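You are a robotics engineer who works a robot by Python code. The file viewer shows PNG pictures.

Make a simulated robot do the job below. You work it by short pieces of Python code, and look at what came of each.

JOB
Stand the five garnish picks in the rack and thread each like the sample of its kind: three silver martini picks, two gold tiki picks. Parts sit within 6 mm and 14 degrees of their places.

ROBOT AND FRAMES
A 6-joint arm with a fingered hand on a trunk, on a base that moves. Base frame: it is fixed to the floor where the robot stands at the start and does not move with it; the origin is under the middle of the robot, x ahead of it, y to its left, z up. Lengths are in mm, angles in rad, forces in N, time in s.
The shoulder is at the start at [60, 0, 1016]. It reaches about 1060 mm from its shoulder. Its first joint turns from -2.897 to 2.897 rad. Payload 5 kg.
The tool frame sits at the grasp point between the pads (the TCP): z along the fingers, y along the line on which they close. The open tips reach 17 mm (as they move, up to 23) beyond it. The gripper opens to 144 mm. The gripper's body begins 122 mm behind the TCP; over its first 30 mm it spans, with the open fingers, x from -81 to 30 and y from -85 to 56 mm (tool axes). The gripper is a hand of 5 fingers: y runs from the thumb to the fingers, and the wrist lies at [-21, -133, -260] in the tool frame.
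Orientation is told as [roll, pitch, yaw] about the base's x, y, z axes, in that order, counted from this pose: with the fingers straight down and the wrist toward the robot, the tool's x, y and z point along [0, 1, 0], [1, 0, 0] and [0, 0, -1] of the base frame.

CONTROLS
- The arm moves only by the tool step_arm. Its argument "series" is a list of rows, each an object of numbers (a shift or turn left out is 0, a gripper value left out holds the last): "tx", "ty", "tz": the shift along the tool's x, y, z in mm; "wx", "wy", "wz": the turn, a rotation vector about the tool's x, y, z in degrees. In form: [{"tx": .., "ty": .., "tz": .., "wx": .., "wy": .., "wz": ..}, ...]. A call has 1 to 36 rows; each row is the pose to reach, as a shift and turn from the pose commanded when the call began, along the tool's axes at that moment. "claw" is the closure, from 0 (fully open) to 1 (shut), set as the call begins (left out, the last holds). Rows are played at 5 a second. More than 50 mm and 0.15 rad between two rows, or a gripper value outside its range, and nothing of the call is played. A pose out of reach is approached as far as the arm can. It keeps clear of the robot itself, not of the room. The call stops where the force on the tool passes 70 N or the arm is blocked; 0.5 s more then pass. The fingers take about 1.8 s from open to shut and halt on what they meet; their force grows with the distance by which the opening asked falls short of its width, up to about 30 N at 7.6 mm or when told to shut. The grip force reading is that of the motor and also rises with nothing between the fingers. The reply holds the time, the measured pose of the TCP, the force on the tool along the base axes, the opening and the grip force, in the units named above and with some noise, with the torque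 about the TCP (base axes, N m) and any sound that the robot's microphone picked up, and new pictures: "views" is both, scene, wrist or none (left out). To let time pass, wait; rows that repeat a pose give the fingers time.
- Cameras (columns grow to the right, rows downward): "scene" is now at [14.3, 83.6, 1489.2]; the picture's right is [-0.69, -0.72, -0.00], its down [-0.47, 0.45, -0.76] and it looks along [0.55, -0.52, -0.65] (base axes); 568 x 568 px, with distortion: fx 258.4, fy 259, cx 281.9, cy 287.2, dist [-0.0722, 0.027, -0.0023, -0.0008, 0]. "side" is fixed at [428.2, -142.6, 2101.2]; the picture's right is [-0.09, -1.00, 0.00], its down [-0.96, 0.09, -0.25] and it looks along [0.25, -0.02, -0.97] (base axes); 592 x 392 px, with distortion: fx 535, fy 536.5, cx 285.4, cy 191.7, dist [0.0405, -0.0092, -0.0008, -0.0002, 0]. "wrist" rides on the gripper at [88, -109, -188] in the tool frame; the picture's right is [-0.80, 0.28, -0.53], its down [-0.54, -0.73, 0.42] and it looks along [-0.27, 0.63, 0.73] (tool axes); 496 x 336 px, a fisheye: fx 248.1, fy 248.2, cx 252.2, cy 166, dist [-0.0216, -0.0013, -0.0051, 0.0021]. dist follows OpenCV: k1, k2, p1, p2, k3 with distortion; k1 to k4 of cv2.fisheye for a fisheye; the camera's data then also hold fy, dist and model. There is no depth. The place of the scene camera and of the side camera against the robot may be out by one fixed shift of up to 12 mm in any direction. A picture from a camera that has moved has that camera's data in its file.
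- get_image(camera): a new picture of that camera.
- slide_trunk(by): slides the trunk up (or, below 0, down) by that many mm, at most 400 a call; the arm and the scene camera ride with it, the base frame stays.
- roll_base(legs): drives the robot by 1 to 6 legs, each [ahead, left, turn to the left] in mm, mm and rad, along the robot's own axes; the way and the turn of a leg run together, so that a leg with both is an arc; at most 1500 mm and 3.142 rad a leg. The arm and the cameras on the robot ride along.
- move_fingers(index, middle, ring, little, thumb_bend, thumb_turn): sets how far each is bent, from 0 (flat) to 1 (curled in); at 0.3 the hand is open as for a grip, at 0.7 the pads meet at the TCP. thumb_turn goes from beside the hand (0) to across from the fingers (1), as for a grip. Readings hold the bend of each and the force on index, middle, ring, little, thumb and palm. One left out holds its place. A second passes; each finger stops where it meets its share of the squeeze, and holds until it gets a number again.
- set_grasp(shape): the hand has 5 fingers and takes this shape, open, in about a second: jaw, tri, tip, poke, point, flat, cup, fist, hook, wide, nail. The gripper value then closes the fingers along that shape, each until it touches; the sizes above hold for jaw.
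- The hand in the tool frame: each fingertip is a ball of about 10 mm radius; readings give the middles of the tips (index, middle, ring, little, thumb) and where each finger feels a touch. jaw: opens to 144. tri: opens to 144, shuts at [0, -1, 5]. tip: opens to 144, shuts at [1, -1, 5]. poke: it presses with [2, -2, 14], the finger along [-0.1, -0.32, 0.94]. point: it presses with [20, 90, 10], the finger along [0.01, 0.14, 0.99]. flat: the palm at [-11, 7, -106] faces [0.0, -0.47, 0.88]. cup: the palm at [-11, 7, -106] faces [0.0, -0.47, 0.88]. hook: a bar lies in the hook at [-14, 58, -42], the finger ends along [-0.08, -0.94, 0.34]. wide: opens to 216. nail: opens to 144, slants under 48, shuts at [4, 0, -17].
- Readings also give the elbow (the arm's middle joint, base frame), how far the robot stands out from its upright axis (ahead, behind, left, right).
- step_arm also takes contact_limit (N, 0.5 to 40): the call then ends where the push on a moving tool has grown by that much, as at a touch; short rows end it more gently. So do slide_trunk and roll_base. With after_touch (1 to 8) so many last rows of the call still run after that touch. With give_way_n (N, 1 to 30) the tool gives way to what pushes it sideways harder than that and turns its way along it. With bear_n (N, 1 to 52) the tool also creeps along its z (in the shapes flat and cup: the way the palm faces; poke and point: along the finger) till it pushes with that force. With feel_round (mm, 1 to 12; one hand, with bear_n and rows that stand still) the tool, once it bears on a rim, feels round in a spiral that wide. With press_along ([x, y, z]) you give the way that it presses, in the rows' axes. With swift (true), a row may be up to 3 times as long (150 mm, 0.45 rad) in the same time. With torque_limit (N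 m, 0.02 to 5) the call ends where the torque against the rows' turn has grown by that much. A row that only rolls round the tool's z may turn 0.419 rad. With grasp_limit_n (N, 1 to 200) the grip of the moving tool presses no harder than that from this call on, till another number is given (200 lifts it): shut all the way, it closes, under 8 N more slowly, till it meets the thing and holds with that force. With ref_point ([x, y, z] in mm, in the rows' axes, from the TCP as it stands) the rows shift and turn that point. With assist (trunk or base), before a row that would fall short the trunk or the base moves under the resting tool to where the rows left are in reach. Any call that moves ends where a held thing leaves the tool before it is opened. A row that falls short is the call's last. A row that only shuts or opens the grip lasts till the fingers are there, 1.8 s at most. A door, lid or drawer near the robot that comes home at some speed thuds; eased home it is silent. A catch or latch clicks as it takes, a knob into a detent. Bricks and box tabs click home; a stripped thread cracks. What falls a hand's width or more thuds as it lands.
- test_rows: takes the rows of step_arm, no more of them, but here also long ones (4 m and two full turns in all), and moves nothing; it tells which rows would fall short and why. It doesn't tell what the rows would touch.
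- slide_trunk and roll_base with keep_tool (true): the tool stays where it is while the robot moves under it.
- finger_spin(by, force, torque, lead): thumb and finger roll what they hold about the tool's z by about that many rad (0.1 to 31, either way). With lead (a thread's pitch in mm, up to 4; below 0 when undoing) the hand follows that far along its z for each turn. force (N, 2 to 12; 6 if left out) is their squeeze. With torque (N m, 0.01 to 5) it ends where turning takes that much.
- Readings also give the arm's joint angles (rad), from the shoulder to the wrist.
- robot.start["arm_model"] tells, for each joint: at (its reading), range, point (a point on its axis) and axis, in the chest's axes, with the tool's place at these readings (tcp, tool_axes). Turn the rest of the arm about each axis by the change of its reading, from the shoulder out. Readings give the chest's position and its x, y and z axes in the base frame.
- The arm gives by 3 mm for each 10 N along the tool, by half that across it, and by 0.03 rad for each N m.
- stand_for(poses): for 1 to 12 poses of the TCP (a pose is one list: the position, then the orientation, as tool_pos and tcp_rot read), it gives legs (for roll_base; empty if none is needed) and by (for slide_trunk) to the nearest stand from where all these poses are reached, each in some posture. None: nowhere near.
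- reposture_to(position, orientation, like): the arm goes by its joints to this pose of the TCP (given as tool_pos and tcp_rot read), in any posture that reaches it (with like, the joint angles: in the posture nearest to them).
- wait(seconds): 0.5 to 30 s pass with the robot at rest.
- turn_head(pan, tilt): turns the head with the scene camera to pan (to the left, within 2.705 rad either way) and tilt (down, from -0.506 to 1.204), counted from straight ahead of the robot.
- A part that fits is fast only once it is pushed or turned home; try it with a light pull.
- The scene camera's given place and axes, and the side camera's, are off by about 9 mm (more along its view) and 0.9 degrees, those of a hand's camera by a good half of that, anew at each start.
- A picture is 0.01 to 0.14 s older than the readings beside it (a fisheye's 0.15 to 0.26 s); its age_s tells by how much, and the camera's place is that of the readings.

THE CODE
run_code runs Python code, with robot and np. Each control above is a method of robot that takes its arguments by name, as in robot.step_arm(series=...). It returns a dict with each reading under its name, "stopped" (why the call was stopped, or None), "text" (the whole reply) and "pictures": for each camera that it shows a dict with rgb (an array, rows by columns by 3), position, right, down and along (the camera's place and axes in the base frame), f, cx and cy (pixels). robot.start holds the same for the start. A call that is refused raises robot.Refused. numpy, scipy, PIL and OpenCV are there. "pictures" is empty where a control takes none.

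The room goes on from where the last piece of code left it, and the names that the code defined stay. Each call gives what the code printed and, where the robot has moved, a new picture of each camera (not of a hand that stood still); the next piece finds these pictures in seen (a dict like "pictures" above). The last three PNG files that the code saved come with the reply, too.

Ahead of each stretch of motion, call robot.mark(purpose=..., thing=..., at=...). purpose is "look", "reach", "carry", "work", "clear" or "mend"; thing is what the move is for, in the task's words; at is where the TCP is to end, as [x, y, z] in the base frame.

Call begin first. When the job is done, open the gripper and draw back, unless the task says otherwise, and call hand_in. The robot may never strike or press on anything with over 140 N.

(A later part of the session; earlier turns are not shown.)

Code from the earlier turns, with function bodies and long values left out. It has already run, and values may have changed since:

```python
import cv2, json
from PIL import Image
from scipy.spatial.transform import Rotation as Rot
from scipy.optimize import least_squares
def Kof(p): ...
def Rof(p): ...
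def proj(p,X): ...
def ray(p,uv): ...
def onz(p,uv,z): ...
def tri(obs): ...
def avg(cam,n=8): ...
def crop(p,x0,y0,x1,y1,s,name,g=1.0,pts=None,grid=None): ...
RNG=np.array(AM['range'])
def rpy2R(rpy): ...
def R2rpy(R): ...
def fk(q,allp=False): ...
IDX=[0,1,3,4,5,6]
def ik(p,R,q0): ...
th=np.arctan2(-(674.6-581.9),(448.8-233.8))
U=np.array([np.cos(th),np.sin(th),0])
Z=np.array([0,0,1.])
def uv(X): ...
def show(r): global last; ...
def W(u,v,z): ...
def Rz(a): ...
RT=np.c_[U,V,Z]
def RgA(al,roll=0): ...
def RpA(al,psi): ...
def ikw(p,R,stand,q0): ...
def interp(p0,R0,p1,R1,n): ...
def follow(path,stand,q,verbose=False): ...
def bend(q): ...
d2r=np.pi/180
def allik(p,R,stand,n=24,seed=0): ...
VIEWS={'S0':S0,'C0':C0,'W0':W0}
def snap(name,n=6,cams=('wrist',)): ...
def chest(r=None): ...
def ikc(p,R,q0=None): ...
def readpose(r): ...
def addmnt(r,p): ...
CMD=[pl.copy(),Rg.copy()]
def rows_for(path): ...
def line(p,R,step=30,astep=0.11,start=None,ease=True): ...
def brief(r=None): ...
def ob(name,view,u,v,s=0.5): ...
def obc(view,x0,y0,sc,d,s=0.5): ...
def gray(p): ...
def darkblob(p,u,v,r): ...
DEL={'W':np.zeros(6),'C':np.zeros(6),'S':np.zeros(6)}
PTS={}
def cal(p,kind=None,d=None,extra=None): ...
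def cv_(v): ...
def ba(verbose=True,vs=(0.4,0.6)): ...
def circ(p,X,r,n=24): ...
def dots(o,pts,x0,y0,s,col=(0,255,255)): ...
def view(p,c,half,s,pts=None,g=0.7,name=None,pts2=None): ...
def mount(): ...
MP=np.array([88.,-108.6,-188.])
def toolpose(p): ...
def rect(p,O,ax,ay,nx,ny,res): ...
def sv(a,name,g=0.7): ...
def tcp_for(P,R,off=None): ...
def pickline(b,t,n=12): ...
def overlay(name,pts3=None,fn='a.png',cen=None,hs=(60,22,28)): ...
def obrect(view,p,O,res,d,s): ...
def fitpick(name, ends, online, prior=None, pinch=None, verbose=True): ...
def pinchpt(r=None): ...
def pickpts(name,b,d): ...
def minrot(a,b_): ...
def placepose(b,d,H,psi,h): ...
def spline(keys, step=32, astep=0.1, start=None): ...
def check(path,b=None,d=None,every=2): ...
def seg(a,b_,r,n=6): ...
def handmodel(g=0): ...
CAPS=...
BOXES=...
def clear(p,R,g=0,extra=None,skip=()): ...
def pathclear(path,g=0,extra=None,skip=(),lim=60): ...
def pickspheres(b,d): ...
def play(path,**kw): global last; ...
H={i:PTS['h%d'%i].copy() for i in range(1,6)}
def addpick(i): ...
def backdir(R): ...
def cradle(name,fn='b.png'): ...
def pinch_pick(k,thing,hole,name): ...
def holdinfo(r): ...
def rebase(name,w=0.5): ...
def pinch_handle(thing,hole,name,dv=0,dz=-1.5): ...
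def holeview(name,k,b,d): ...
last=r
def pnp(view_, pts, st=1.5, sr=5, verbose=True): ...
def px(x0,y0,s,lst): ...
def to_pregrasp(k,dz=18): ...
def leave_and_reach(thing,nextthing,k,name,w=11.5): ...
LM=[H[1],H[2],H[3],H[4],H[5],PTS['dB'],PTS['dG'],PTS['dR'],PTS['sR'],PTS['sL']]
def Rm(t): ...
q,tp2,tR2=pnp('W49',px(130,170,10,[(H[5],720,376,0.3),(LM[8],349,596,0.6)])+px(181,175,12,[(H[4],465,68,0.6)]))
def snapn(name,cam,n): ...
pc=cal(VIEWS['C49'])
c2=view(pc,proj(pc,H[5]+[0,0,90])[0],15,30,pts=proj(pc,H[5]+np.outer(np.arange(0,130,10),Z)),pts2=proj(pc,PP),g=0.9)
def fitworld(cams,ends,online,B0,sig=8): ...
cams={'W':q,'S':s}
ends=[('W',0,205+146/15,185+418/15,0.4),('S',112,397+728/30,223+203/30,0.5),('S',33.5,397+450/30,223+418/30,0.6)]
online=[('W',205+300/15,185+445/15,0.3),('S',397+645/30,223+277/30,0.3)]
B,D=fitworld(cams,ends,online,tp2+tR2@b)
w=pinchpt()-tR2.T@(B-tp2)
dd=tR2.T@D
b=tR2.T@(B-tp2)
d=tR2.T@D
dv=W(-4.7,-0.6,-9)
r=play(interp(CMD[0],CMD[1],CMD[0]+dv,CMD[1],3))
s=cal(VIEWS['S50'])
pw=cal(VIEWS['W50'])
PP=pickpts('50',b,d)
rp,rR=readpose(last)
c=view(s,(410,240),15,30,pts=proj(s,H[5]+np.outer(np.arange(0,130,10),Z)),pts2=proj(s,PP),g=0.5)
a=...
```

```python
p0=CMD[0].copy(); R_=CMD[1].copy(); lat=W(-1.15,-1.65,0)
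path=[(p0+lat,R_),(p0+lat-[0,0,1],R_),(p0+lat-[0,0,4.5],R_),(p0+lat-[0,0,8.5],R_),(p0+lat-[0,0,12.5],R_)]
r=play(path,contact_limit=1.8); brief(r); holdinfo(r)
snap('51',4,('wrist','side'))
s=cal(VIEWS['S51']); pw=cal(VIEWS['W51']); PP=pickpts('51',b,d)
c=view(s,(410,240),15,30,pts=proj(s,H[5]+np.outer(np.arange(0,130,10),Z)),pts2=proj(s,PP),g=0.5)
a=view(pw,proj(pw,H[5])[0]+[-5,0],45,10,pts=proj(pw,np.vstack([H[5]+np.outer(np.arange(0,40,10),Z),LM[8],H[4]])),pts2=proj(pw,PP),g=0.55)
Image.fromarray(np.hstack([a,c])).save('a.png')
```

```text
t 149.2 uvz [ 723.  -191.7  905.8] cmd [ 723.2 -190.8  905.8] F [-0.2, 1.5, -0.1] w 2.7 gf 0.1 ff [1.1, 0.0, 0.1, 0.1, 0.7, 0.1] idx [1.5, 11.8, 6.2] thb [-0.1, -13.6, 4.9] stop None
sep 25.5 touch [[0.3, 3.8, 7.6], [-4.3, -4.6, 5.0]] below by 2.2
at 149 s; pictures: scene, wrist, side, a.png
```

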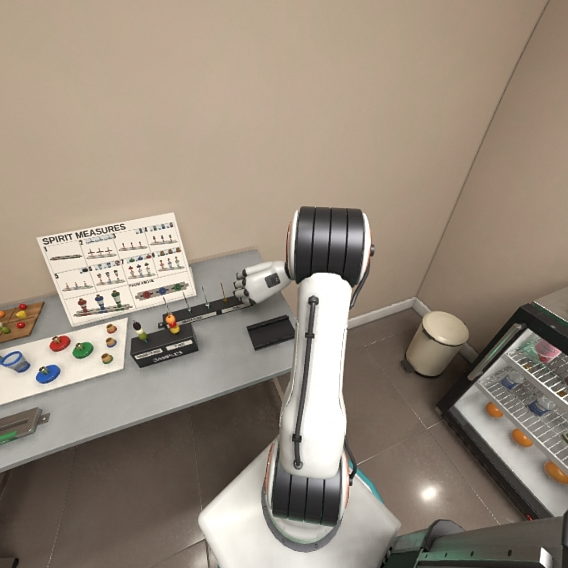

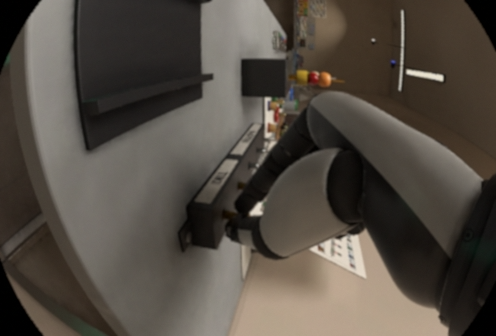

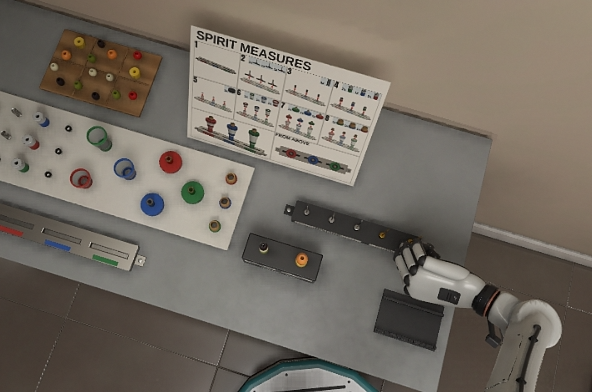

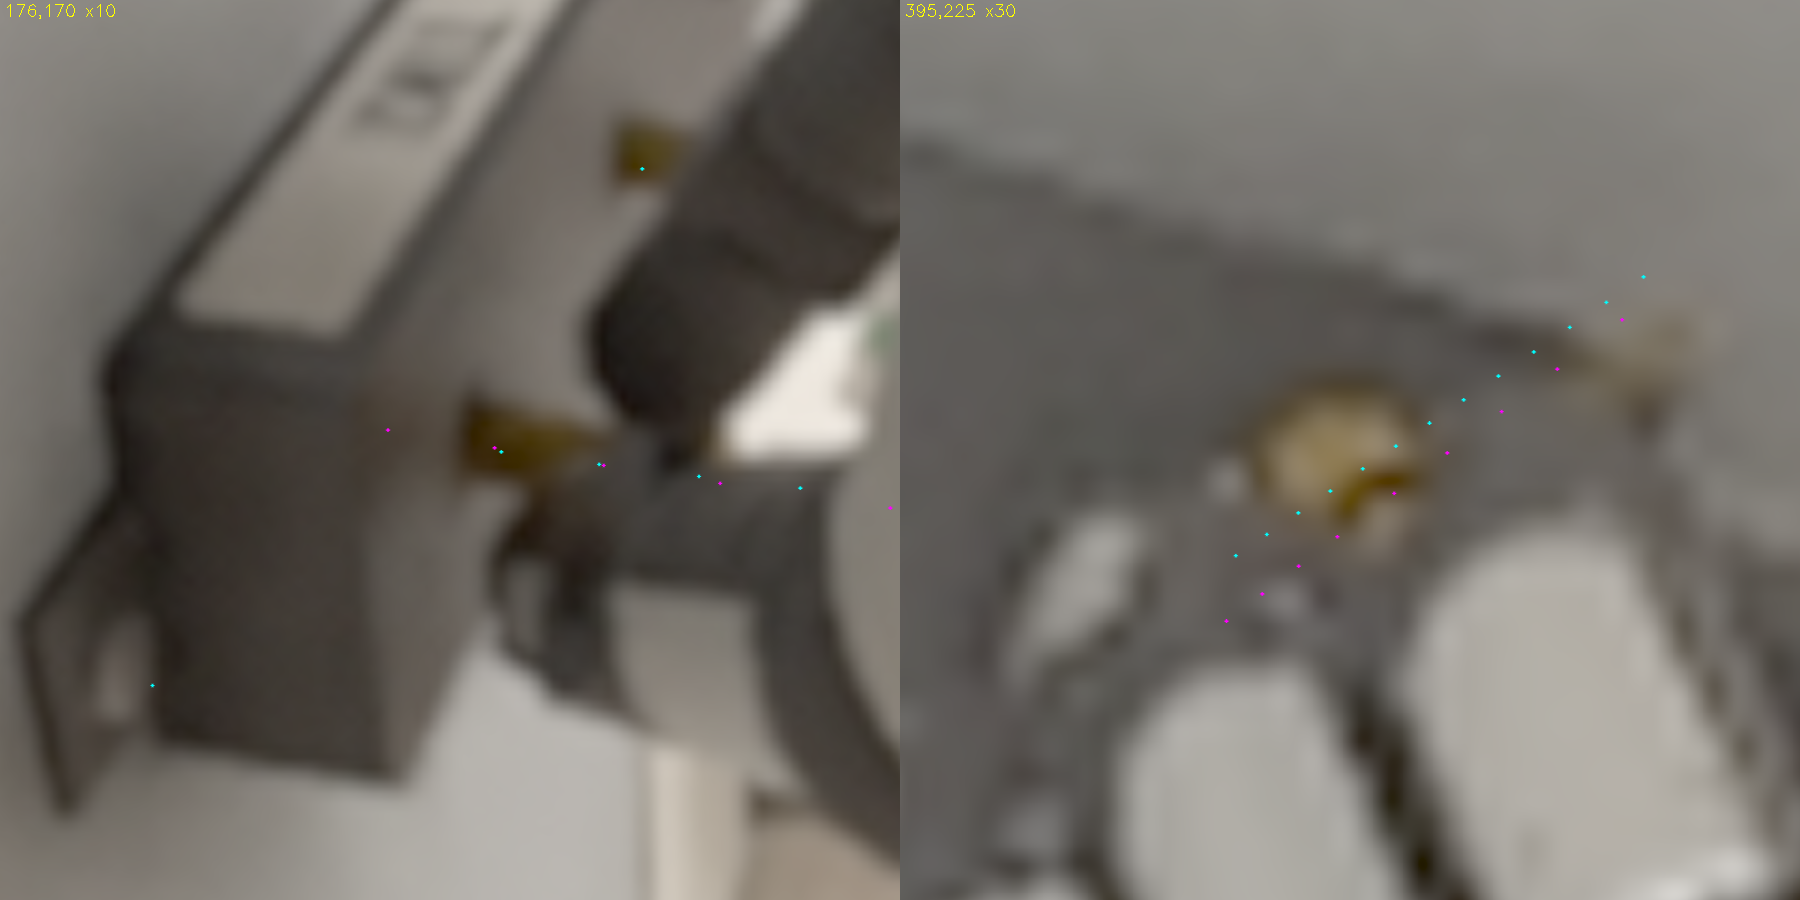

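```python
p0=CMD[0].copy(); R_=CMD[1].copy(); bd=backdir(R_)
pb=p0+bd*42+[0,0,40]
robot.mark(purpose='clear',thing='second gold tiki pick',at=[float(x) for x in pb])
path=[(p0,R_),(p0,R_),(p0,R_),(p0+bd*4+[0,0,4],R_),(p0+bd*12+[0,0,12],R_),(p0+bd*28+[0,0,26],R_),(pb,R_)]
r=play(path,claw=1-17/144,grasp_limit_n=200); brief(r)
addpick(5)
snap('52',6,('wrist',)); snapn('52','side',6); snapn('52','scene',4)
s=cal(VIEWS['S52']); pw=cal(VIEWS['W52']); pc=cal(VIEWS['C52'])
ax=np.vstack([H[i]+np.outer([0,12,90],Z) for i in (1,2,3,4,5)])
c=view(s,proj(s,H[3])[0],75,6,pts=proj(s,ax),g=0.6)
a=view(pw,proj(pw,H[4]+[0,0,40])[0],75,6,pts=proj(pw,ax),g=0.55)
Image.fromarray(np.hstack([a,c])).save('a.png')
```

```text
t 151.9 uvz [ 687.2 -212.9  947.7] cmd [ 686.7 -211.6  945.8] F [0.0, 0.3, -1.6] w 15.6 gf 0.0 ff [0.0, 0.1, 0.0, 0.0, 0.0, 0.1] idx [0.9, 18.6, 6.5] thb [0.1, -19.6, 5.0] stop None
at 152 s; pictures: scene, wrist, side, a.png
```

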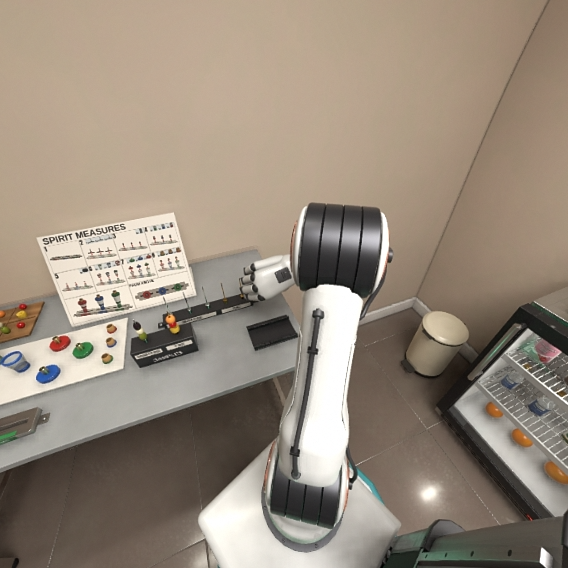

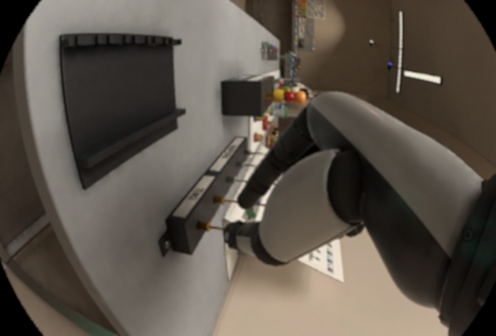

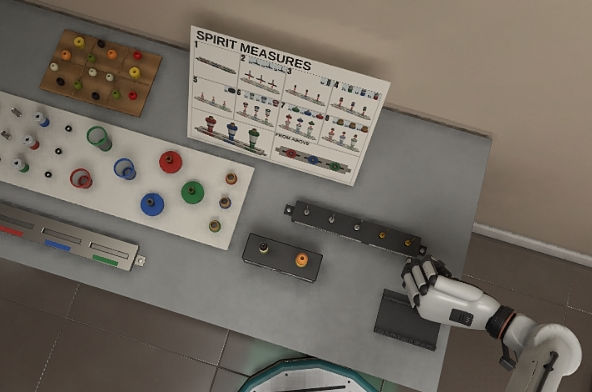

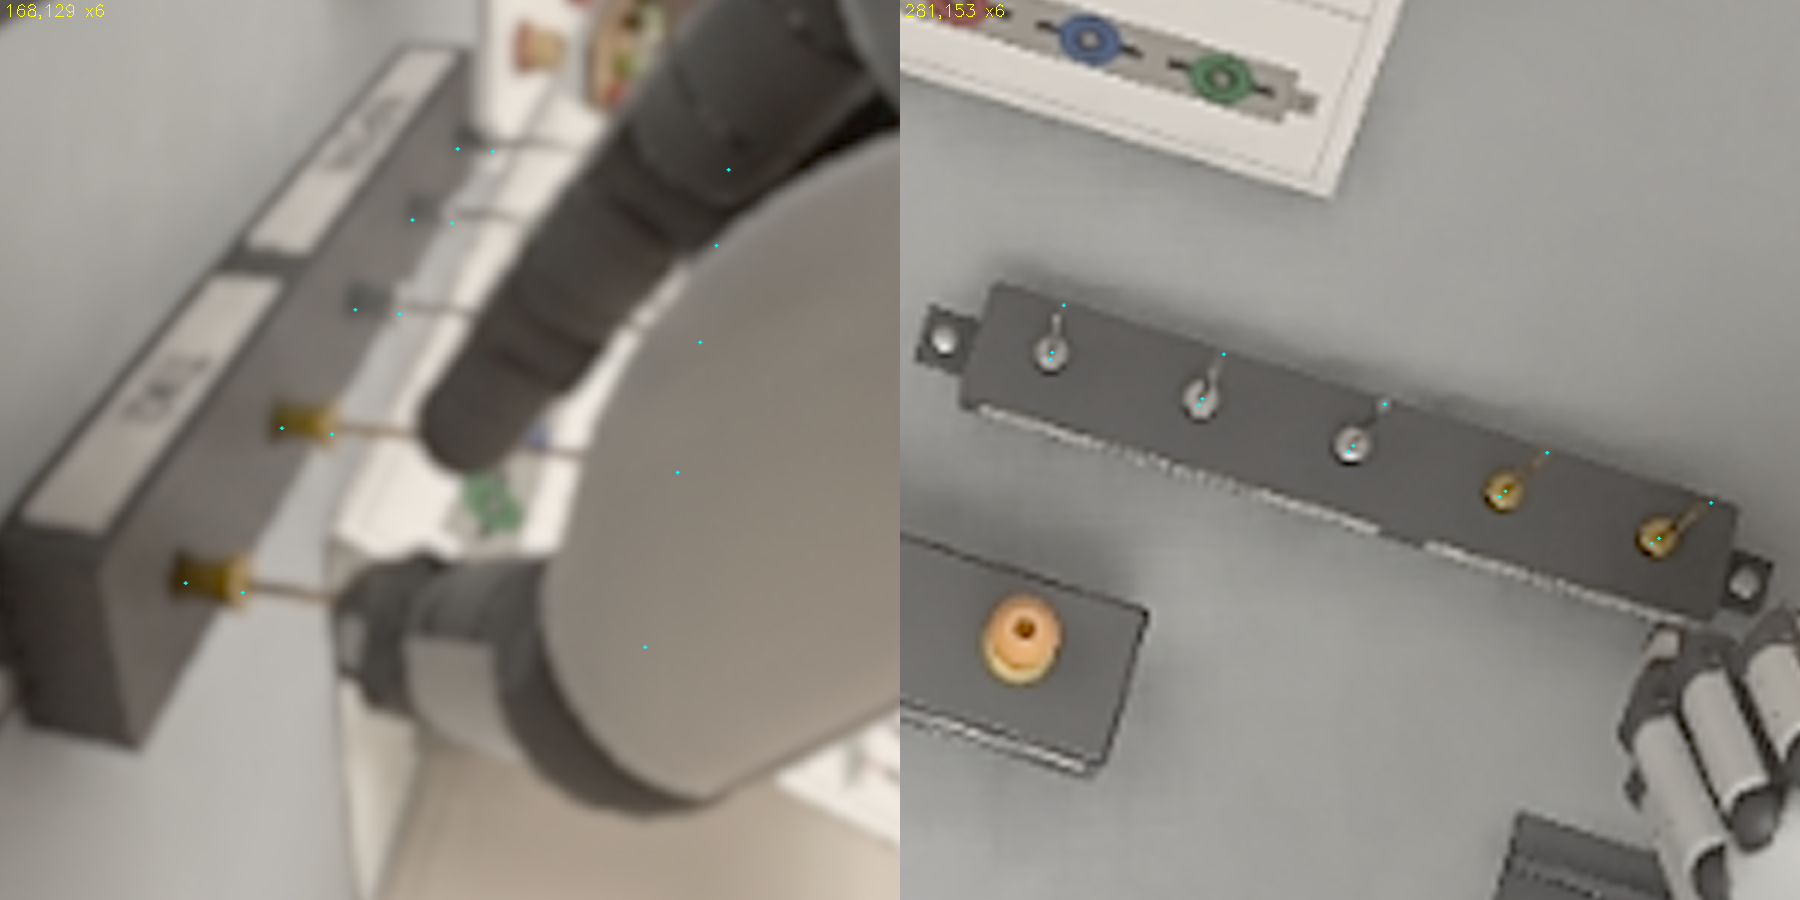

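```python
print(sorted(VIEWS.keys()))
ST=W(608.6,28.5,975); SM=W(608,111.7,975)
best=[]
for k,p in VIEWS.items():
    if k[0]!='W': continue
    try: q_=cal(p)
    except Exception as e: continue
    for nm,X in (('T',ST),('M',SM)):
        uv_=proj(q_,X)[0]; dist=np.linalg.norm(X-q_['position'])
        if 20<uv_[0]<476 and 20<uv_[1]<316 and (X-q_['position'])@q_['along']>0: best.append((nm,round(dist),k,uv_.round(0).tolist(),round(np.degrees(np.arcsin((q_['position'][2]-975)/dist)))))
for x in sorted(best)[:12]: print(x)
for x in sorted([y for y in best if y[0]=='T'])[:12]: print(x)
s=cal(VIEWS['S52'])
view(s,(100,72),66,10,g=0.7,name='a.png');
print({k:uv(v)[0].round(1).tolist() for k,v in PTS.items()})
```

```text
['C0', 'C1', 'C10', 'C11', 'C12', 'C13', 'C14', 'C15', 'C16', 'C17', 'C18', 'C19', 'C1b', 'C2', 'C20', 'C21', 'C22', 'C23', 'C24', 'C25', 'C26', 'C27', 'C28', 'C29', 'C3', 'C30', 'C31', 'C32', 'C33', 'C34', 'C35', 'C37', 'C38', 'C39', 'C3b', 'C4', 'C40', 'C41', 'C42', 'C43', 'C44', 'C46', 'C47', 'C48', 'C49', 'C5', 'C50', 'C52', 'C6', 'C7', 'C8', 'C9', 'S0', 'S10', 'S12', 'S13', 'S14', 'S15', 'S16', 'S17', 'S18', 'S19', 'S2', 'S20', 'S21', 'S22', 'S23', 'S24', 'S25', 'S26', 'S27', 'S28', 'S29', 'S3', 'S32', 'S33', 'S34', 'S3b', 'S4', 'S40', 'S41', 'S42', 'S46', 'S47', 'S48', 'S49', 'S5', 'S50', 'S51', 'S52', 'S6', 'S7', 'S8', 'S9', 'W0', 'W1', 'W10', 'W11', 'W12', 'W13', 'W14', 'W15', 'W16', 'W17', 'W18', 'W19', 'W2', 'W20', 'W21', 'W22', 'W23', 'W24', 'W25', 'W26', 'W27', 'W28', 'W29', 'W3', 'W30', 'W31', 'W32', 'W33', 'W34', 'W35', 'W36', 'W37', 'W38', 'W39', 'W3b', 'W4', 'W40', 'W41', 'W42', 'W43', 'W44', 'W45', 'W46', 'W47', 'W48', 'W49', 'W5', 'W50', 'W51', 'W52', 'W6', 'W7', 'W8', 'W9']
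('M', 315, 'W11', [302.0, 119.0], -1)
('M', 317, 'W10', [275.0, 119.0], 5)
('M', 326, 'W44', [312.0, 46.0], -3)
('M', 329, 'W38', [314.0, 97.0], -4)
('M', 329, 'W43', [303.0, 43.0], -1)
('M', 329, 'W45', [323.0, 47.0], -6)
('M', 331, 'W37', [310.0, 98.0], -3)
('M', 332, 'W35', [305.0, 96.0], -2)
('M', 332, 'W36', [305.0, 96.0], -2)
('M', 333, 'W39', [320.0, 98.0], -6)
('M', 414, 'W4', [323.0, 30.0], 19)
('M', 430, 'W9', [320.0, 51.0], 25)
('T', 240, 'W11', [302.0, 86.0], -1)
('T', 243, 'W10', [267.0, 86.0], 7)
('T', 246, 'W38', [320.0, 93.0], -5)
('T', 246, 'W44', [316.0, 64.0], -4)
('T', 248, 'W37', [314.0, 94.0], -4)
('T', 248, 'W43', [304.0, 60.0], -2)
('T', 249, 'W35', [308.0, 92.0], -3)
('T', 249, 'W36', [308.0, 92.0], -3)
('T', 249, 'W45', [331.0, 66.0], -8)
('T', 251, 'W39', [329.0, 95.0], -7)
('T', 326, 'W7', [319.0, 33.0], 21)
('T', 328, 'W8', [320.0, 33.0], 20)
{'h1': [727.3, 51.2, 887.6], 'h2': [728.2, -8.5, 887.8], 'h3': [728.8, -68.3, 887.7], 'h4': [730.1, -127.9, 888.1], 'h5': [731.0, -187.6, 888.5], 'sL': [726.4, 93.3, 867.4], 'sR': [732.0, -229.2, 867.7], 'b5': [518.6, -296.5, 880.7], 't2': [629.9, -210.7, 879.4], 'c5': [553.3, -295.6, 881.9], 'c4': [552.6, -268.0, 880.7], 'cTL': [970.5, 385.5, 1128.0], 'cBL': [820.6, 383.5, 870.0], 'matTR': [799.3, 201.8, 869.5], 'capG': [692.2, 318.1, 903.4], 'capR': [745.4, 393.3, 905.0], 'capB': [635.9, 396.4, 905.1], 'dR': [847.8, 127.9, 908.3], 'O_s': [609.5, 29.4, 990.5], 'K_s': [607.7, 111.9, 999.7], 'R2': [874.2, 541.7, 884.3], 'matTL': [575.7, 940.5, 869.6], 'brdBL': [823.9, 768.2, 871.0], 'tabFL': [418.1, 961.5, 866.9], 'O1': [921.9, 735.5, 885.0], 'O2': [960.5, 632.1, 883.6], 'b1': [516.8, -185.2, 881.7], 'b2': [517.3, -213.0, 881.6], 'b3': [518.0, -240.9, 881.9], 'b4': [518.4, -268.6, 881.5], 't1': [627.2, -182.8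, 881.0], 'c2': [552.2, -212.9, 882.5], 'c3': [552.4, -240.3, 881.6], 'dB': [849.2, 74.4, 908.0], 'dG': [850.0, 20.8, 908.3], 'cBR': [831.5, -35.3, 867.8], 't5': [629.7, -295.1, 881.4], 'matBR': [592.4, 198.5, 866.6], 'c1': [551.9, -184.6, 882.9], 't4': [629.0, -266.5, 881.6], 'cTR': [977.4, -31.4, 1128.4], 'tabBR': [1051.4, -324.7, 863.1], 'tabFR': [432.7, -334.6, 859.4], 't3': [628.8, -238.8, 879.9], 'Y1': [963.8, 719.8, 883.3], 'K1': [977.6, 667.1, 885.8], 'G1': [933.1, 672.8, 887.4], 'R1': [978.2, 571.6, 883.9], 'W1': [883.5, 750.9, 884.2], 'W2': [900.5, 657.8, 883.6], 'W3': [900.9, 613.1, 885.1], 'Y2': [932.9, 560.9, 883.5], 'K2': [852.1, 720.2, 885.0], 'G2': [856.2, 675.2, 886.9], 'K3': [843.9, 624.3, 886.9], 'G3': [862.8, 579.1, 887.7]}
at 152 s; pictures: a.png
```

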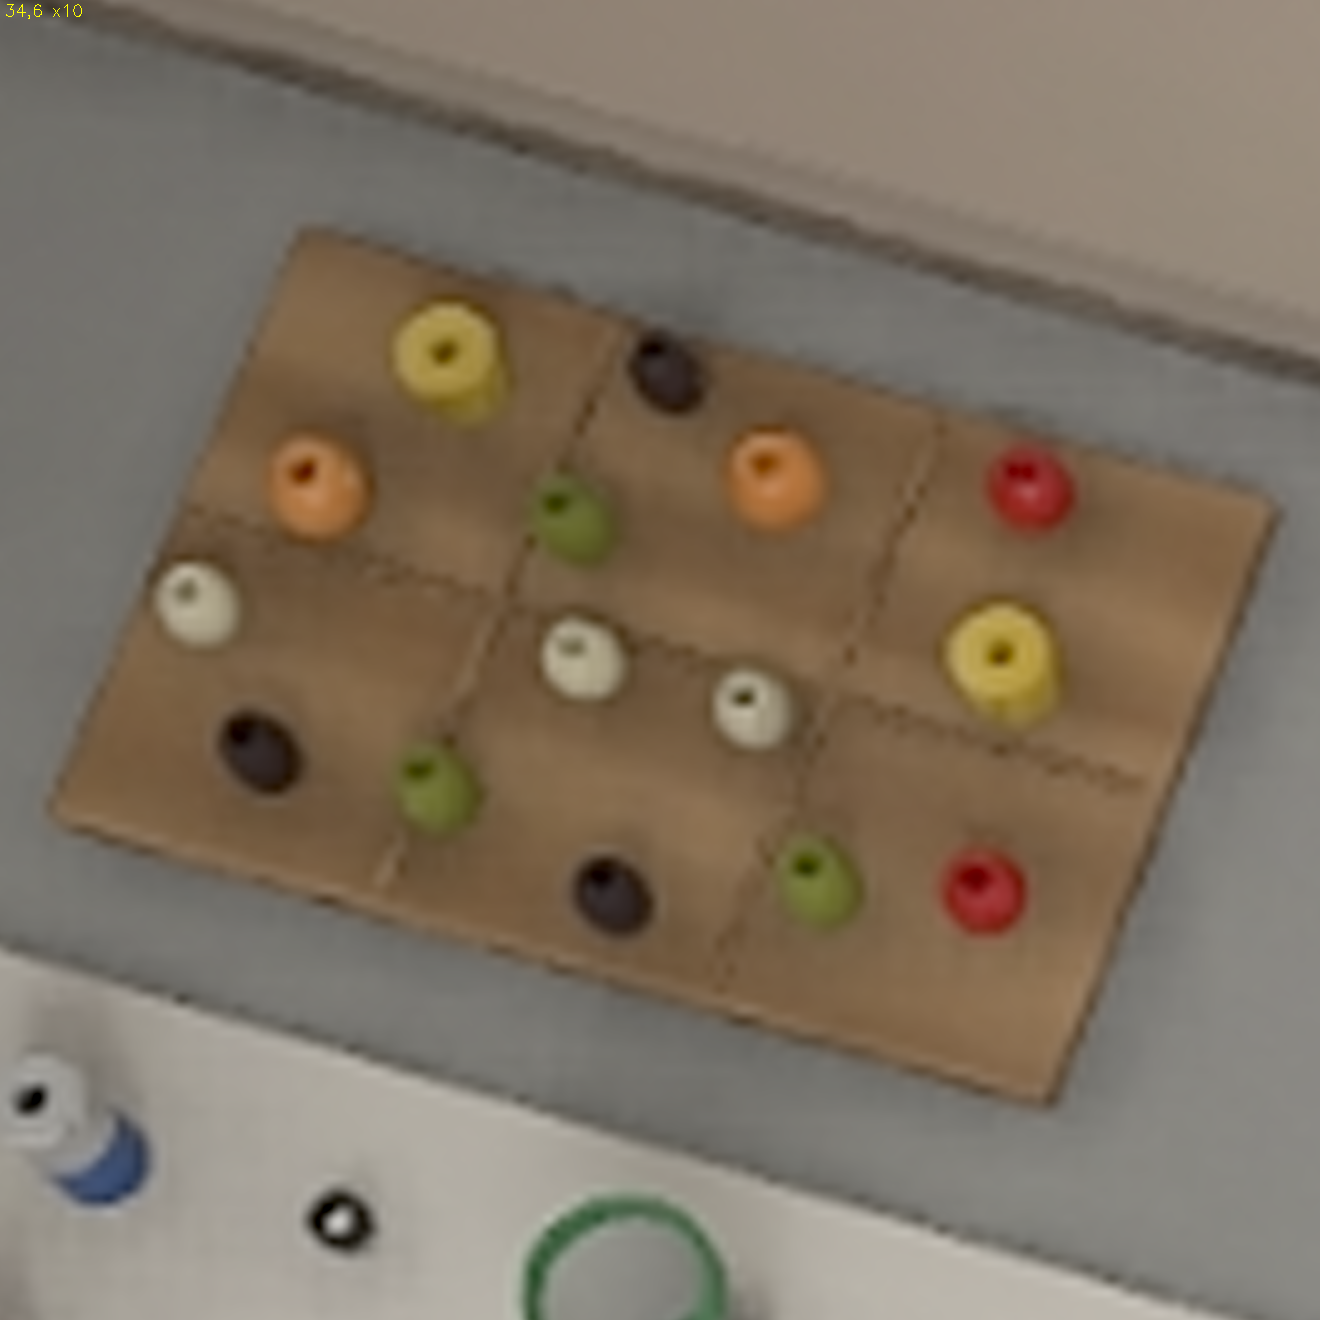

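```python
def sideview(k,X,half=(22,62),s=7,g=0.6):
    p=cal(VIEWS[k]); vd=X-p['position']; vd/=np.linalg.norm(vd); e1=np.cross(vd,Z); e1/=np.linalg.norm(e1)
    xs=np.arange(-half[0],half[0],1/s); zs=np.arange(half[1],-half[1],-1/s)
    G=X+xs[None,:,None]*e1+zs[:,None,None]*Z
    m=proj(p,G.reshape(-1,3)).reshape(len(zs),len(xs),2).astype(np.float32)
    o=cv2.remap(np.asarray(p['rgb'],np.float32),m[...,0],m[...,1],cv2.INTER_CUBIC)
    o=(np.clip(o/255,0,1)**g*255).astype(np.uint8).copy()
    for z in range(int(np.ceil((X[2]-half[1])/10)*10),int(X[2]+half[1]),10):
        y=int((X[2]+half[1]-z)*s); cv2.line(o,(0,y),(12,y),(255,255,0),1); cv2.putText(o,str(z),(14,y+4),0,0.4,(255,255,0),1)
    for x in range(-20,21,5):
        xx=int((x+half[0])*s); cv2.line(o,(xx,0),(xx,10),(255,255,0),1)
    cv2.putText(o,k,(40,28),0,0.5,(0,255,255),1)
    return o
Image.fromarray(np.hstack([sideview(k,X) for k,X in (('W11',ST),('W10',ST),('W44',ST),('W11',SM),('W10',SM),('W44',SM))])).save('a.png')
```

```text
at 152 s; pictures: a.png
```

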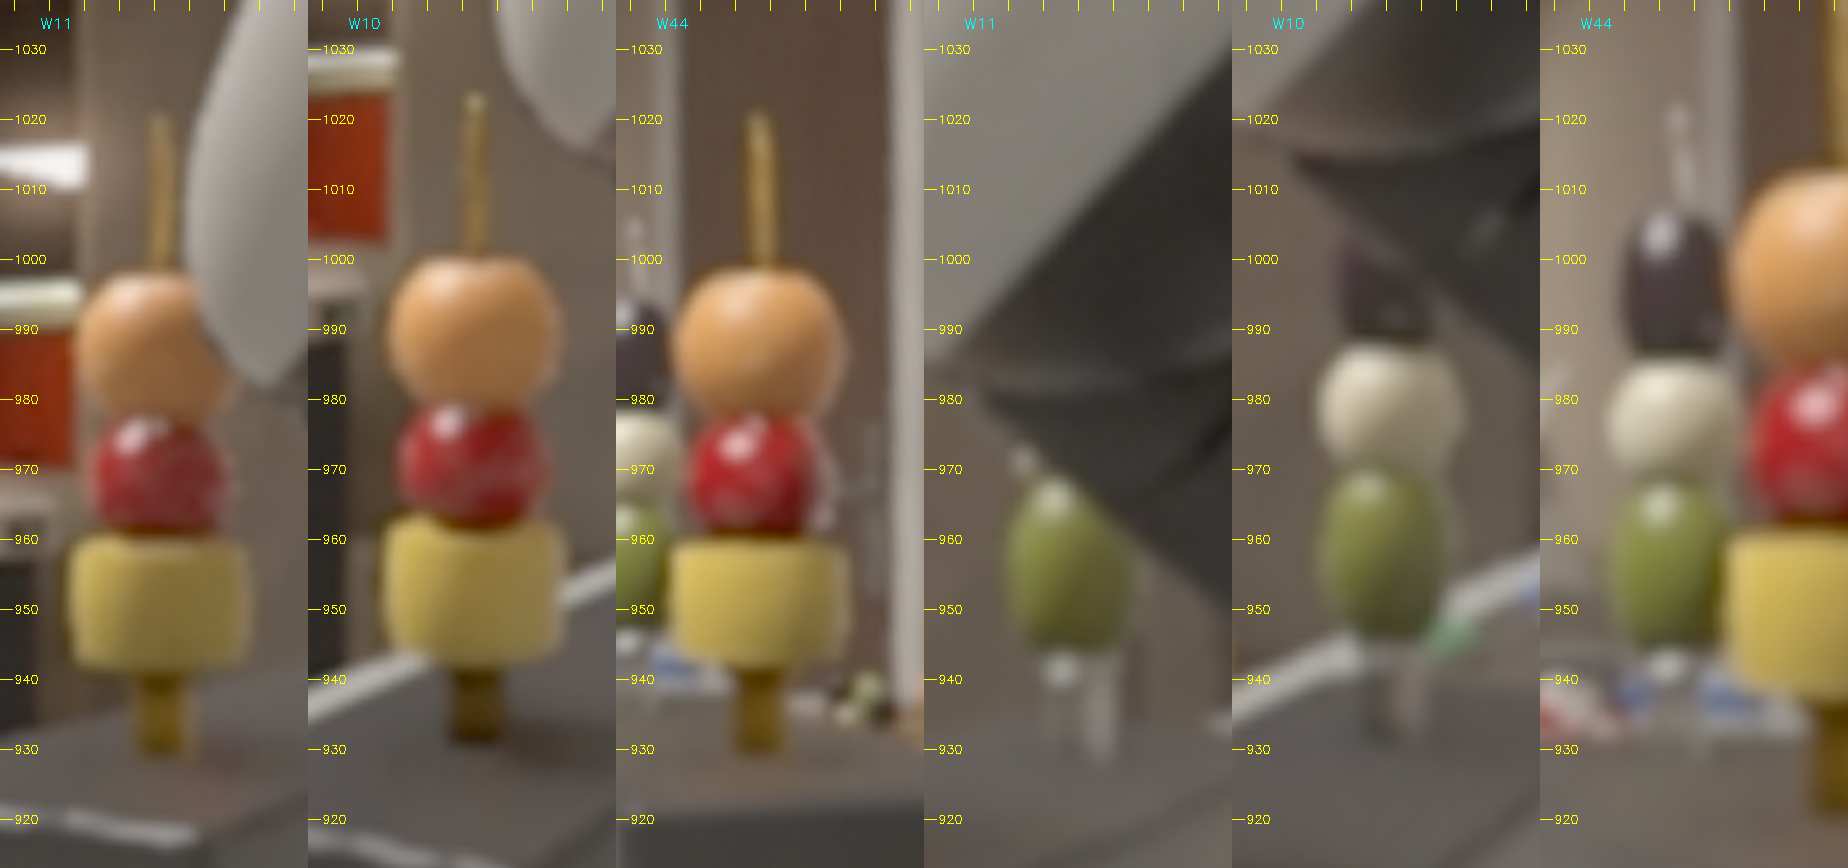

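```python
print(RNG, IDX, last['joint angles'])
print({k:v for k,v in last.items() if k not in ('pictures','text')})
print(DEL); print(BOXES); print({k:(uv(v[0]).round(0),uv(v[1]).round(0),v[2]) for k,v in CAPS.items()})
print(robot.start['arm_model'])
Image.fromarray(np.hstack([np.clip(VIEWS['C0']['rgb'],0,255).astype(np.uint8),np.pad(np.clip(VIEWS['W0']['rgb'],0,255).astype(np.uint8),((0,232),(0,0),(0,0))),np.pad(np.clip(VIEWS['S0']['rgb'],0,255).astype(np.uint8),((0,176),(0,0),(0,0)))])).save('a.png')
```

```text
[[-2.86  2.86]
 [-1.47  2.06]
 [ 0.    0.  ]
 [ 0.03  2.57]
 [-2.86  2.86]
 [-2.86  2.86]
 [-3.    3.  ]] [0, 1, 3, 4, 5, 6] [0.962, 0.332, 0.0, 1.916, -1.508, -1.754, 0.368]
{'stopped': None, 't': 151.9, 'tool_pos': [546.7, -467.6, 947.7], 'tcp_rot': [-0.904, -0.107, 1.599], 'wrist_force': [0.0, 0.3, -1.6], 'ft_torque': [0.04, -0.01, 0.02], 'grip_width': 15.6, 'grip_force': 0.0, 'shape': 'tip', 'bend': [0.65, 0.93, 0.95, 0.96, 0.66, 1.0], 'finger forces': [0.0, 0.1, 0.0, 0.0, 0.0, 0.1], 'fingertips': [[0.9, 18.6, 6.5], [-12.2, -5.9, -67.4], [-35.4, -9.8, -79.2], [-51.3, -11.7, -87.7], [0.1, -19.6, 5.0]], 'joint angles': [0.962, 0.332, 0.0, 1.916, -1.508, -1.754, 0.368], 'elbow': [160.0, -343.5, 1339.0], "joints allow a turn about the tool's z of": [1.92, -1.92], 'trunk travel left (down, up)': [-425.0, 165.0], 'robot x, y, heading': [15.3, -217.2, 0.002], 'stands out': [555.0, 319.0, 319.0, 473.0], 'chest position': [15.8, -216.6, 1016.3], 'chest axes': [[1.0, 0.0, -0.0005], [0.0, 1.0, 0.0006], [0.0005, -0.0006, 1.0]], 'head pan, tilt': [-0.761, 0.712]}
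{'W': array([ 9.25,  4.45, -1.68,  6.61, -1.57,  5.24]), 'C': array([  2.4 ,  -0.41, -15.72,  -3.37, -18.29,  12.19]), 'S': array([ 7.67, -0.62,  3.04,  3.77, 14.13, -7.22])}
{'block': ((575, -20, 860), (640, 160, 934)), 'rack': ((705, -215, 860), (752, 80, 888.5)), 'table': ((430, -335, 800), (1055, 1000, 866)), 'wall': ((1075, -2000, 0), (1200, 2000, 2500))}
{'tiki': (array([[609.,  28., 925.]]), array([[ 609.,   28., 1003.]]), 14), 'tikitip': (array([[ 609.,   28., 1000.]]), array([[ 609.,   28., 1030.]]), 3), 'mart': (array([[608., 112., 925.]]), array([[ 608.,  112., 1012.]]), 11), 'marttip': (array([[ 608.,  112., 1000.]]), array([[ 608.,  112., 1030.]]), 3), 'cupG': (array([[745., 575., 865.]]), array([[745., 575., 925.]]), 32), 'cupB': (array([[700., 480., 865.]]), array([[700., 480., 905.]]), 28), 'cupR': (array([[635., 560., 865.]]), array([[635., 560., 900.]]), 28), 'pick1': (array([[727.,  51., 888.]]), array([[727.,  51., 980.]]), 2.5), 'pick4': (array([[ 730., -128.,  888.]]), array([[ 730., -128.,  980.]]), 2.5), 'pick2': (array([[728.,  -9., 888.]]), array([[728.,  -9., 980.]]), 2.5), 'pick3': (array([[729., -68., 888.]]), array([[729., -68., 980.]]), 2.5), 'pick5': (array([[ 731., -188.,  888.]]), array([[ 731., -188.,  980.]]), 2.5)}
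{'at': [1.65736, 0.00873, 0.0, 1.53746, -0.02443, 2.01428, -2.29458], 'range': [[-2.86234, 2.86234], [-1.46608, 2.05949], [0.0, 0.0], [0.03491, 2.56563], [-2.86234, 2.86234], [-2.86234, 2.86234], [-3.00197, 3.00197]], 'point': [[60.3, 0.6, -171.4], [60.4, 0.7, 0.2], [60.3, -0.1, 106.3], [56.8, -41.1, 353.6], [45.6, -170.9, 396.1], [21.5, -448.7, 403.1], [63.6, -448.8, 347.2]], 'axis': [[-0.0004, -0.0007, -1.0], [0.9963, -0.0864, -0.0003], [0.0, 0.0, 0.0], [0.9963, -0.0864, -0.0003], [-0.0864, -0.9959, 0.0253], [0.8192, -0.5735, -0.0087], [0.6016, -0.0007, -0.7988]], 'slides': [False, False, False, False, False, False, False], 'tcp': [154.7, -427.6, 142.9], 'tool_axes': [[0.0001, 1.0, -0.0008], [1.0, -0.0001, -0.0003], [-0.0003, -0.0008, -1.0]]}
at 152 s; pictures: a.png
```

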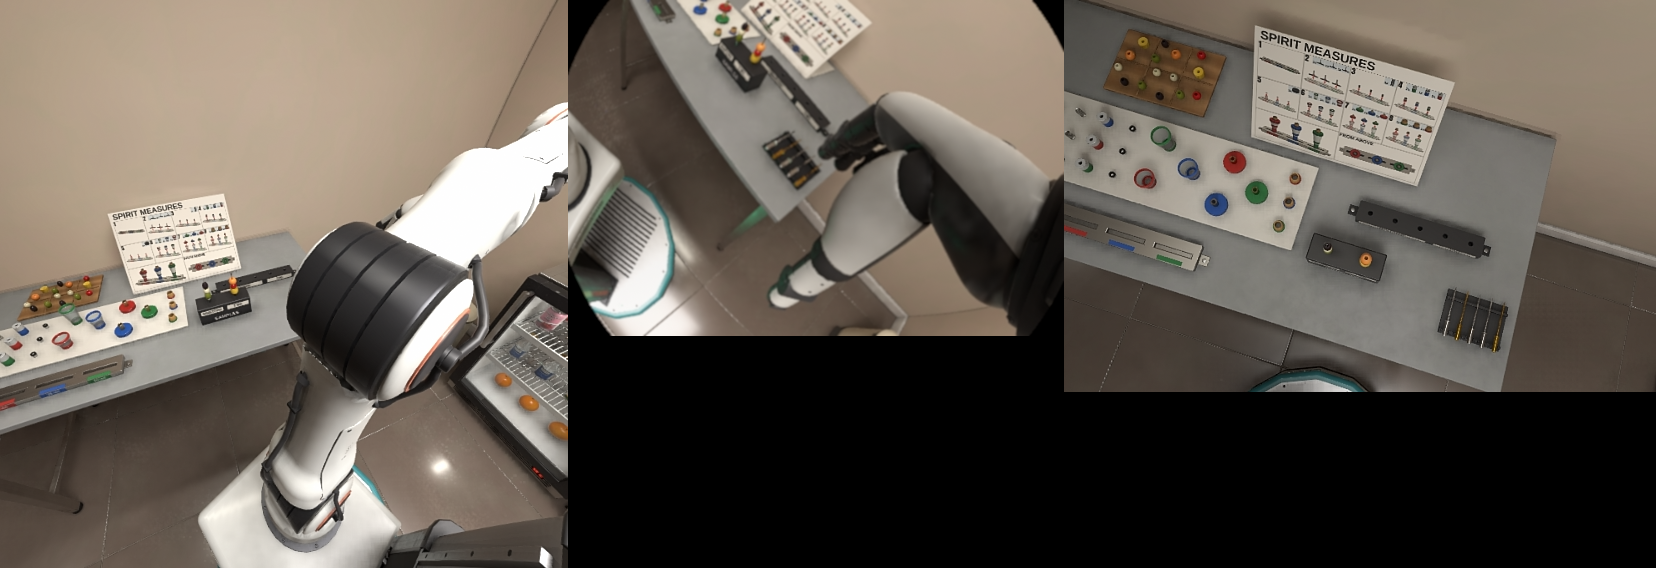

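```python
def Rt(a,psi):
    # natural hand-down pose, yaw psi (deg, table frame), hand leaning by a (deg) toward tool +x
    R0=RT@Rz(psi*d2r)@np.array([[0,1,0],[1,0,0],[0,0,-1.]]).T
    return R0@Rot.from_rotvec([0,-a*d2r,0]).as_matrix()
R=Rt(12,0); print(uv(R@MP).round(0),uv(R@[-21,-133,-260]).round(0), R.T@Z)
tg={'h1':W(727,51,985),'h5':W(731,-188,945),'K1':W(978,667,886),'Y1':W(964,720,886),'W1':W(884,751,886),'R2':W(874,541,886),'K3':W(844,624,886)}
for stand in [(195,330,th,1016),(195,330,th,1016+120),(195,330,th,1016-100)]:
    print('stand',stand)
    for k,P in tg.items():
        Y=uv(P)[0]; az=np.degrees(np.arctan2(Y[1]-stand[1],Y[0]-stand[0]-60))
        for dp in (-45,0,45):
            sols=allik(P,Rt(8,az+dp),stand,n=14)
            print(k,'az',round(az),'psi',round(az+dp),[s[IDX].round(2).tolist() for s in sols])
```

```text
[[-109.  125.  166.]] [[-133.   34.  259.]] [-0.21  0.   -0.98]
stand (195, 330, np.float64(-0.4070789848611641), 1016)
h1 az -31 psi -76 [[0.31, 0.12, 1.83, -1.05, 1.22, 0.95], [0.31, 0.12, 1.83, 2.76, -1.22, -1.52]]
h1 az -31 psi -31 [[0.5, -0.05, 2.02, -0.42, 0.62, 0.01]]
h1 az -31 psi 14 [[0.72, 0.05, 1.91, 0.41, 0.93, -1.65], [0.72, 0.05, 1.91, -2.24, -0.92, 1.99]]
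h5 az -47 psi -92 [[0.66, 0.58, 1.3, -1.03, 1.25, 0.84], [0.66, 0.58, 1.3, 2.8, -1.25, -1.61]]
h5 az -47 psi -47 [[0.8, 0.41, 1.55, -0.41, 0.63, -0.02]]
h5 az -47 psi -2 [[0.97, 0.51, 1.41, 0.36, 0.94, -1.56], [0.97, 0.51, 1.41, -2.28, -0.94, 2.08]]
K1 az 25 psi -20 [[-0.58, 0.95, 0.82, -1.03, 1.34, 0.72]]
K1 az 25 psi 25 [[-0.46, 0.73, 1.19, -0.4, 0.67, -0.05]]
K1 az 25 psi 70 [[-0.32, 0.85, 0.99, 0.3, 1.0, -1.5], [-0.32, 0.85, 0.99, -2.31, -1.0, 2.17]]
Y1 az 29 psi -16 [[-0.65, 1.01, 0.71, -1.03, 1.39, 0.67]]
Y1 az 29 psi 29 [[-0.52, 0.77, 1.13, -0.4, 0.7, -0.07]]
Y1 az 29 psi 74 [[-0.38, 0.9, 0.91, 0.27, 1.03, -1.49], [-0.38, 0.9, 0.91, -2.31, -1.03, 2.21]]
W1 az 34 psi -11 [[-0.74, 0.79, 1.1, -1.03, 1.23, 0.84], [-0.74, 0.79, 1.1, 2.79, -1.23, -1.62]]
W1 az 34 psi 34 [[-0.61, 0.61, 1.4, -0.41, 0.58, 0.02]]
W1 az 34 psi 79 [[-0.46, 0.71, 1.23, 0.38, 0.91, -1.56], [-0.46, 0.71, 1.23, -2.28, -0.91, 2.06]]
R2 az 19 psi -26 [[-0.51, 0.49, 1.58, -1.07, 1.08, 1.06], [-0.51, 0.49, 1.58, 2.66, -1.08, -1.49]]
R2 az 19 psi 19 [[-0.36, 0.34, 1.81, -0.47, 0.43, 0.17]]
R2 az 19 psi 64 [[-0.18, 0.43, 1.68, 0.55, 0.77, -1.7], [-0.18, 0.43, 1.68, -2.19, -0.77, 1.84]]
K3 az 27 psi -18 [[-0.64, 0.5, 1.57, -1.06, 1.09, 1.06], [-0.64, 0.5, 1.57, 2.67, -1.09, -1.5]]
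K3 az 27 psi 27 [[-0.49, 0.35, 1.79, -0.47, 0.43, 0.16]]
K3 az 27 psi 72 [[-0.31, 0.44, 1.66, 0.54, 0.78, -1.69], [-0.31, 0.44, 1.66, -2.2, -0.78, 1.85]]
stand (195, 330, np.float64(-0.4070789848611641), 1136)
h1 az -31 psi -76 [[0.31, 0.26, 1.97, -1.13, 0.98, 1.28], [0.31, 0.26, 1.97, 2.54, -0.98, -1.34]]
h1 az -31 psi -31 [[0.5, 0.11, 2.17, -0.63, 0.29, 0.41], [0.5, 0.11, 2.17, 2.66, -0.29, -2.58]]
h1 az -31 psi 14 [[0.72, 0.2, 2.06, 0.73, 0.68, -1.9], [0.72, 0.2, 2.05, -2.06, -0.68, 1.59]]
h5 az -47 psi -92 [[0.66, 0.7, 1.41, -1.07, 1.04, 1.1], [0.66, 0.7, 1.41, 2.63, -1.04, -1.49]]
h5 az -47 psi -47 [[0.8, 0.55, 1.66, -0.51, 0.36, 0.25], [0.8, 0.55, 1.66, 2.81, -0.36, -2.71]]
h5 az -47 psi -2 [[0.97, 0.63, 1.52, 0.6, 0.73, -1.73], [0.97, 0.63, 1.52, -2.17, -0.73, 1.79]]
K1 az 25 psi -20 [[-0.58, 1.07, 0.91, -1.04, 1.14, 0.93], [-0.58, 1.07, 0.91, 2.73, -1.14, -1.58]]
K1 az 25 psi 25 [[-0.46, 0.87, 1.26, -0.45, 0.44, 0.14]]
K1 az 25 psi 70 [[-0.32, 0.98, 1.07, 0.48, 0.8, -1.62], [-0.32, 0.98, 1.07, -2.24, -0.8, 1.94]]
Y1 az 29 psi -16 [[-0.65, 1.12, 0.82, -1.03, 1.18, 0.89], [-0.65, 1.12, 0.82, 2.76, -1.18, -1.61]]
Y1 az 29 psi 29 [[-0.52, 0.91, 1.2, -0.44, 0.47, 0.11]]
Y1 az 29 psi 74 [[-0.38, 1.02, 1.0, 0.45, 0.83, -1.59], [-0.38, 1.02, 1.0, -2.26, -0.83, 1.99]]
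W1 az 34 psi -11 [[-0.74, 0.92, 1.17, -1.07, 1.05, 1.07], [-0.74, 0.92, 1.17, 2.64, -1.05, -1.51]]
W1 az 34 psi 34 [[-0.61, 0.76, 1.46, -0.53, 0.34, 0.27]]
W1 az 34 psi 79 [[-0.46, 0.85, 1.3, 0.6, 0.72, -1.71], [-0.46, 0.85, 1.3, -2.17, -0.72, 1.8]]
R2 az 19 psi -26 [[-0.51, 0.66, 1.64, -1.16, 0.9, 1.35], [-0.51, 0.66, 1.64, 2.45, -0.9, -1.32]]
R2 az 19 psi 19 [[-0.36, 0.53, 1.86, -0.96, 0.19, 0.8], [-0.36, 0.53, 1.86, 2.27, -0.19, -2.24]]
R2 az 19 psi 64 [[-0.18, 0.61, 1.74, 0.87, 0.6, -1.98], [-0.18, 0.61, 1.74, -1.97, -0.6, 1.46]]
K3 az 27 psi -18 [[-0.64, 0.67, 1.63, -1.16, 0.91, 1.34], [-0.64, 0.67, 1.63, 2.46, -0.91, -1.33]]
K3 az 27 psi 27 [[-0.49, 0.54, 1.85, -0.94, 0.19, 0.77], [-0.49, 0.54, 1.85, 2.3, -0.19, -2.27]]
K3 az 27 psi 72 [[-0.31, 0.61, 1.72, 0.86, 0.6, -1.97], [-0.31, 0.61, 1.72, -1.97, -0.6, 1.48]]
stand (195, 330, np.float64(-0.4070789848611641), 916)
h1 az -31 psi -76 [[0.31, 0.07, 1.64, -1.06, 1.45, 0.71]]
h1 az -31 psi -31 [[0.5, -0.1, 1.83, -0.43, 0.9, -0.16]]
h1 az -31 psi 14 [[0.72, 0.0, 1.72, 0.23, 1.16, -1.54], [0.72, 0.0, 1.72, -2.28, -1.16, 2.23]]
h5 az -47 psi -92 [[0.66, 0.54, 1.1, -1.05, 1.48, 0.61]]
h5 az -47 psi -47 [[0.8, 0.35, 1.38, -0.42, 0.89, -0.17]]
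h5 az -47 psi -2 [[0.97, 0.46, 1.23, 0.19, 1.17, -1.48], [0.97, 0.46, 1.23, -2.31, -1.17, 2.31]]
K1 az 25 psi -20 [[-0.58, 0.97, 0.55, -1.08, 1.6, 0.46]]
K1 az 25 psi 25 [[-0.46, 0.68, 1.04, -0.42, 0.92, -0.18]]
K1 az 25 psi 70 [[-0.32, 0.82, 0.8, 0.15, 1.23, -1.44], [-0.32, 0.82, 0.8, -2.31, -1.23, 2.38]]
Y1 az 29 psi -16 [[-0.65, 1.13, 0.26, -1.12, 1.74, 0.33]]
Y1 az 29 psi 29 [[-0.52, 0.72, 0.96, -0.42, 0.95, -0.2]]
Y1 az 29 psi 74 [[-0.38, 0.88, 0.7, 0.12, 1.28, -1.43], [-0.38, 0.88, 0.7, -2.31, -1.28, 2.43]]
W1 az 34 psi -11 [[-0.74, 0.74, 0.93, -1.04, 1.44, 0.63]]
W1 az 34 psi 34 [[-0.61, 0.54, 1.26, -0.41, 0.82, -0.13]]
W1 az 34 psi 79 [[-0.46, 0.65, 1.08, 0.22, 1.12, -1.47], [-0.46, 0.65, 1.08, -2.31, -1.12, 2.28]]
R2 az 19 psi -26 [[-0.51, 0.4, 1.46, -1.04, 1.28, 0.83], [-0.51, 0.4, 1.46, 2.82, -1.28, -1.6]]
R2 az 19 psi 19 [[-0.36, 0.24, 1.68, -0.41, 0.68, -0.04]]
R2 az 19 psi 64 [[-0.18, 0.33, 1.55, 0.34, 0.98, -1.56], [-0.18, 0.33, 1.55, -2.28, -0.98, 2.1]]
K3 az 27 psi -18 [[-0.64, 0.41, 1.44, -1.04, 1.28, 0.83], [-0.64, 0.42, 1.44, 2.82, -1.28, -1.6]]
K3 az 27 psi 27 [[-0.49, 0.25, 1.67, -0.41, 0.68, -0.04]]
K3 az 27 psi 72 [[-0.31, 0.35, 1.54, 0.34, 0.98, -1.56], [-0.31, 0.35, 1.54, -2.28, -0.98, 2.11]]
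at 152 s; pictures: none, as the robot has not moved
```

```python
c,Rb=chest(); q0=np.array(last['joint angles'])
def tryrep(P,R,qg):
    q1,e=ikc(P,R,qg); print('target q',q1.round(2),'e',round(e,2))
    path=[]
    for t in np.linspace(0,1,16):
        o=fk(q0+t*(q1-q0)); p=c+Rb@o[0]; path.append((p,Rb@o[1]))
    print(np.array([uv(p)[0] for p,_ in path]).round(0).tolist()); pathclear(path,8,lim=90); return q1
for P,psi in ((W(560,-60,1110),18),(W(560,-150,1130),0),(W(520,30,1110),35)):
    tryrep(P,Rt(8,psi),np.array([0.3,0,0,2.0,-0.42,0.7,0]))
```

```text
target q [ 0.12 -0.47  0.    2.09 -0.4   1.03 -0.3 ] e 0.0
[[687.0, -212.0, 949.0], [738.0, -204.0, 981.0], [780.0, -201.0, 1016.0], [813.0, -201.0, 1052.0], [835.0, -203.0, 1087.0], [848.0, -207.0, 1117.0], [851.0, -212.0, 1142.0], [845.0, -215.0, 1160.0], [832.0, -215.0, 1170.0], [812.0, -211.0, 1172.0], [785.0, -201.0, 1168.0], [752.0, -185.0, 1158.0], [713.0, -162.0, 1145.0], [669.0, -133.0, 1131.0], [618.0, -98.0, 1118.0], [560.0, -60.0, 1110.0]]
clearance {'pick4': (34, 1), 'pick5': (-7, 1), 'rack': (44, 0), 'table': (65, 0)}
target q [ 0.29 -0.5   0.    2.06 -0.53  1.13 -0.16] e 0.0
[[687.0, -212.0, 949.0], [738.0, -212.0, 981.0], [779.0, -218.0, 1016.0], [811.0, -227.0, 1053.0], [832.0, -238.0, 1088.0], [843.0, -251.0, 1120.0], [844.0, -264.0, 1147.0], [836.0, -275.0, 1167.0], [821.0, -283.0, 1180.0], [798.0, -285.0, 1185.0], [770.0, -281.0, 1184.0], [737.0, -270.0, 1176.0], [699.0, -251.0, 1164.0], [657.0, -224.0, 1151.0], [611.0, -190.0, 1139.0], [560.0, -150.0, 1130.0]]
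clearance {'pick4': (41, 1), 'pick5': (-9, 1), 'rack': (44, 0), 'table': (65, 0)}
target q [-0.09 -0.49  0.    2.1  -0.33  1.02 -0.41] e 0.0
[[687.0, -212.0, 949.0], [740.0, -196.0, 983.0], [783.0, -183.0, 1019.0], [815.0, -174.0, 1057.0], [838.0, -166.0, 1092.0], [850.0, -161.0, 1123.0], [853.0, -155.0, 1148.0], [847.0, -149.0, 1165.0], [832.0, -141.0, 1174.0], [810.0, -130.0, 1175.0], [781.0, -114.0, 1170.0], [745.0, -93.0, 1159.0], [701.0, -66.0, 1145.0], [649.0, -36.0, 1130.0], [588.0, -3.0, 1118.0], [520.0, 30.0, 1110.0]]
clearance {'tiki': (89, 14), 'tikitip': (74, 14), 'pick4': (26, 1), 'pick3': (82, 2), 'pick5': (-1, 1), 'rack': (44, 0), 'table': (65, 0)}
at 152 s; pictures: none, as the robot has not moved
```

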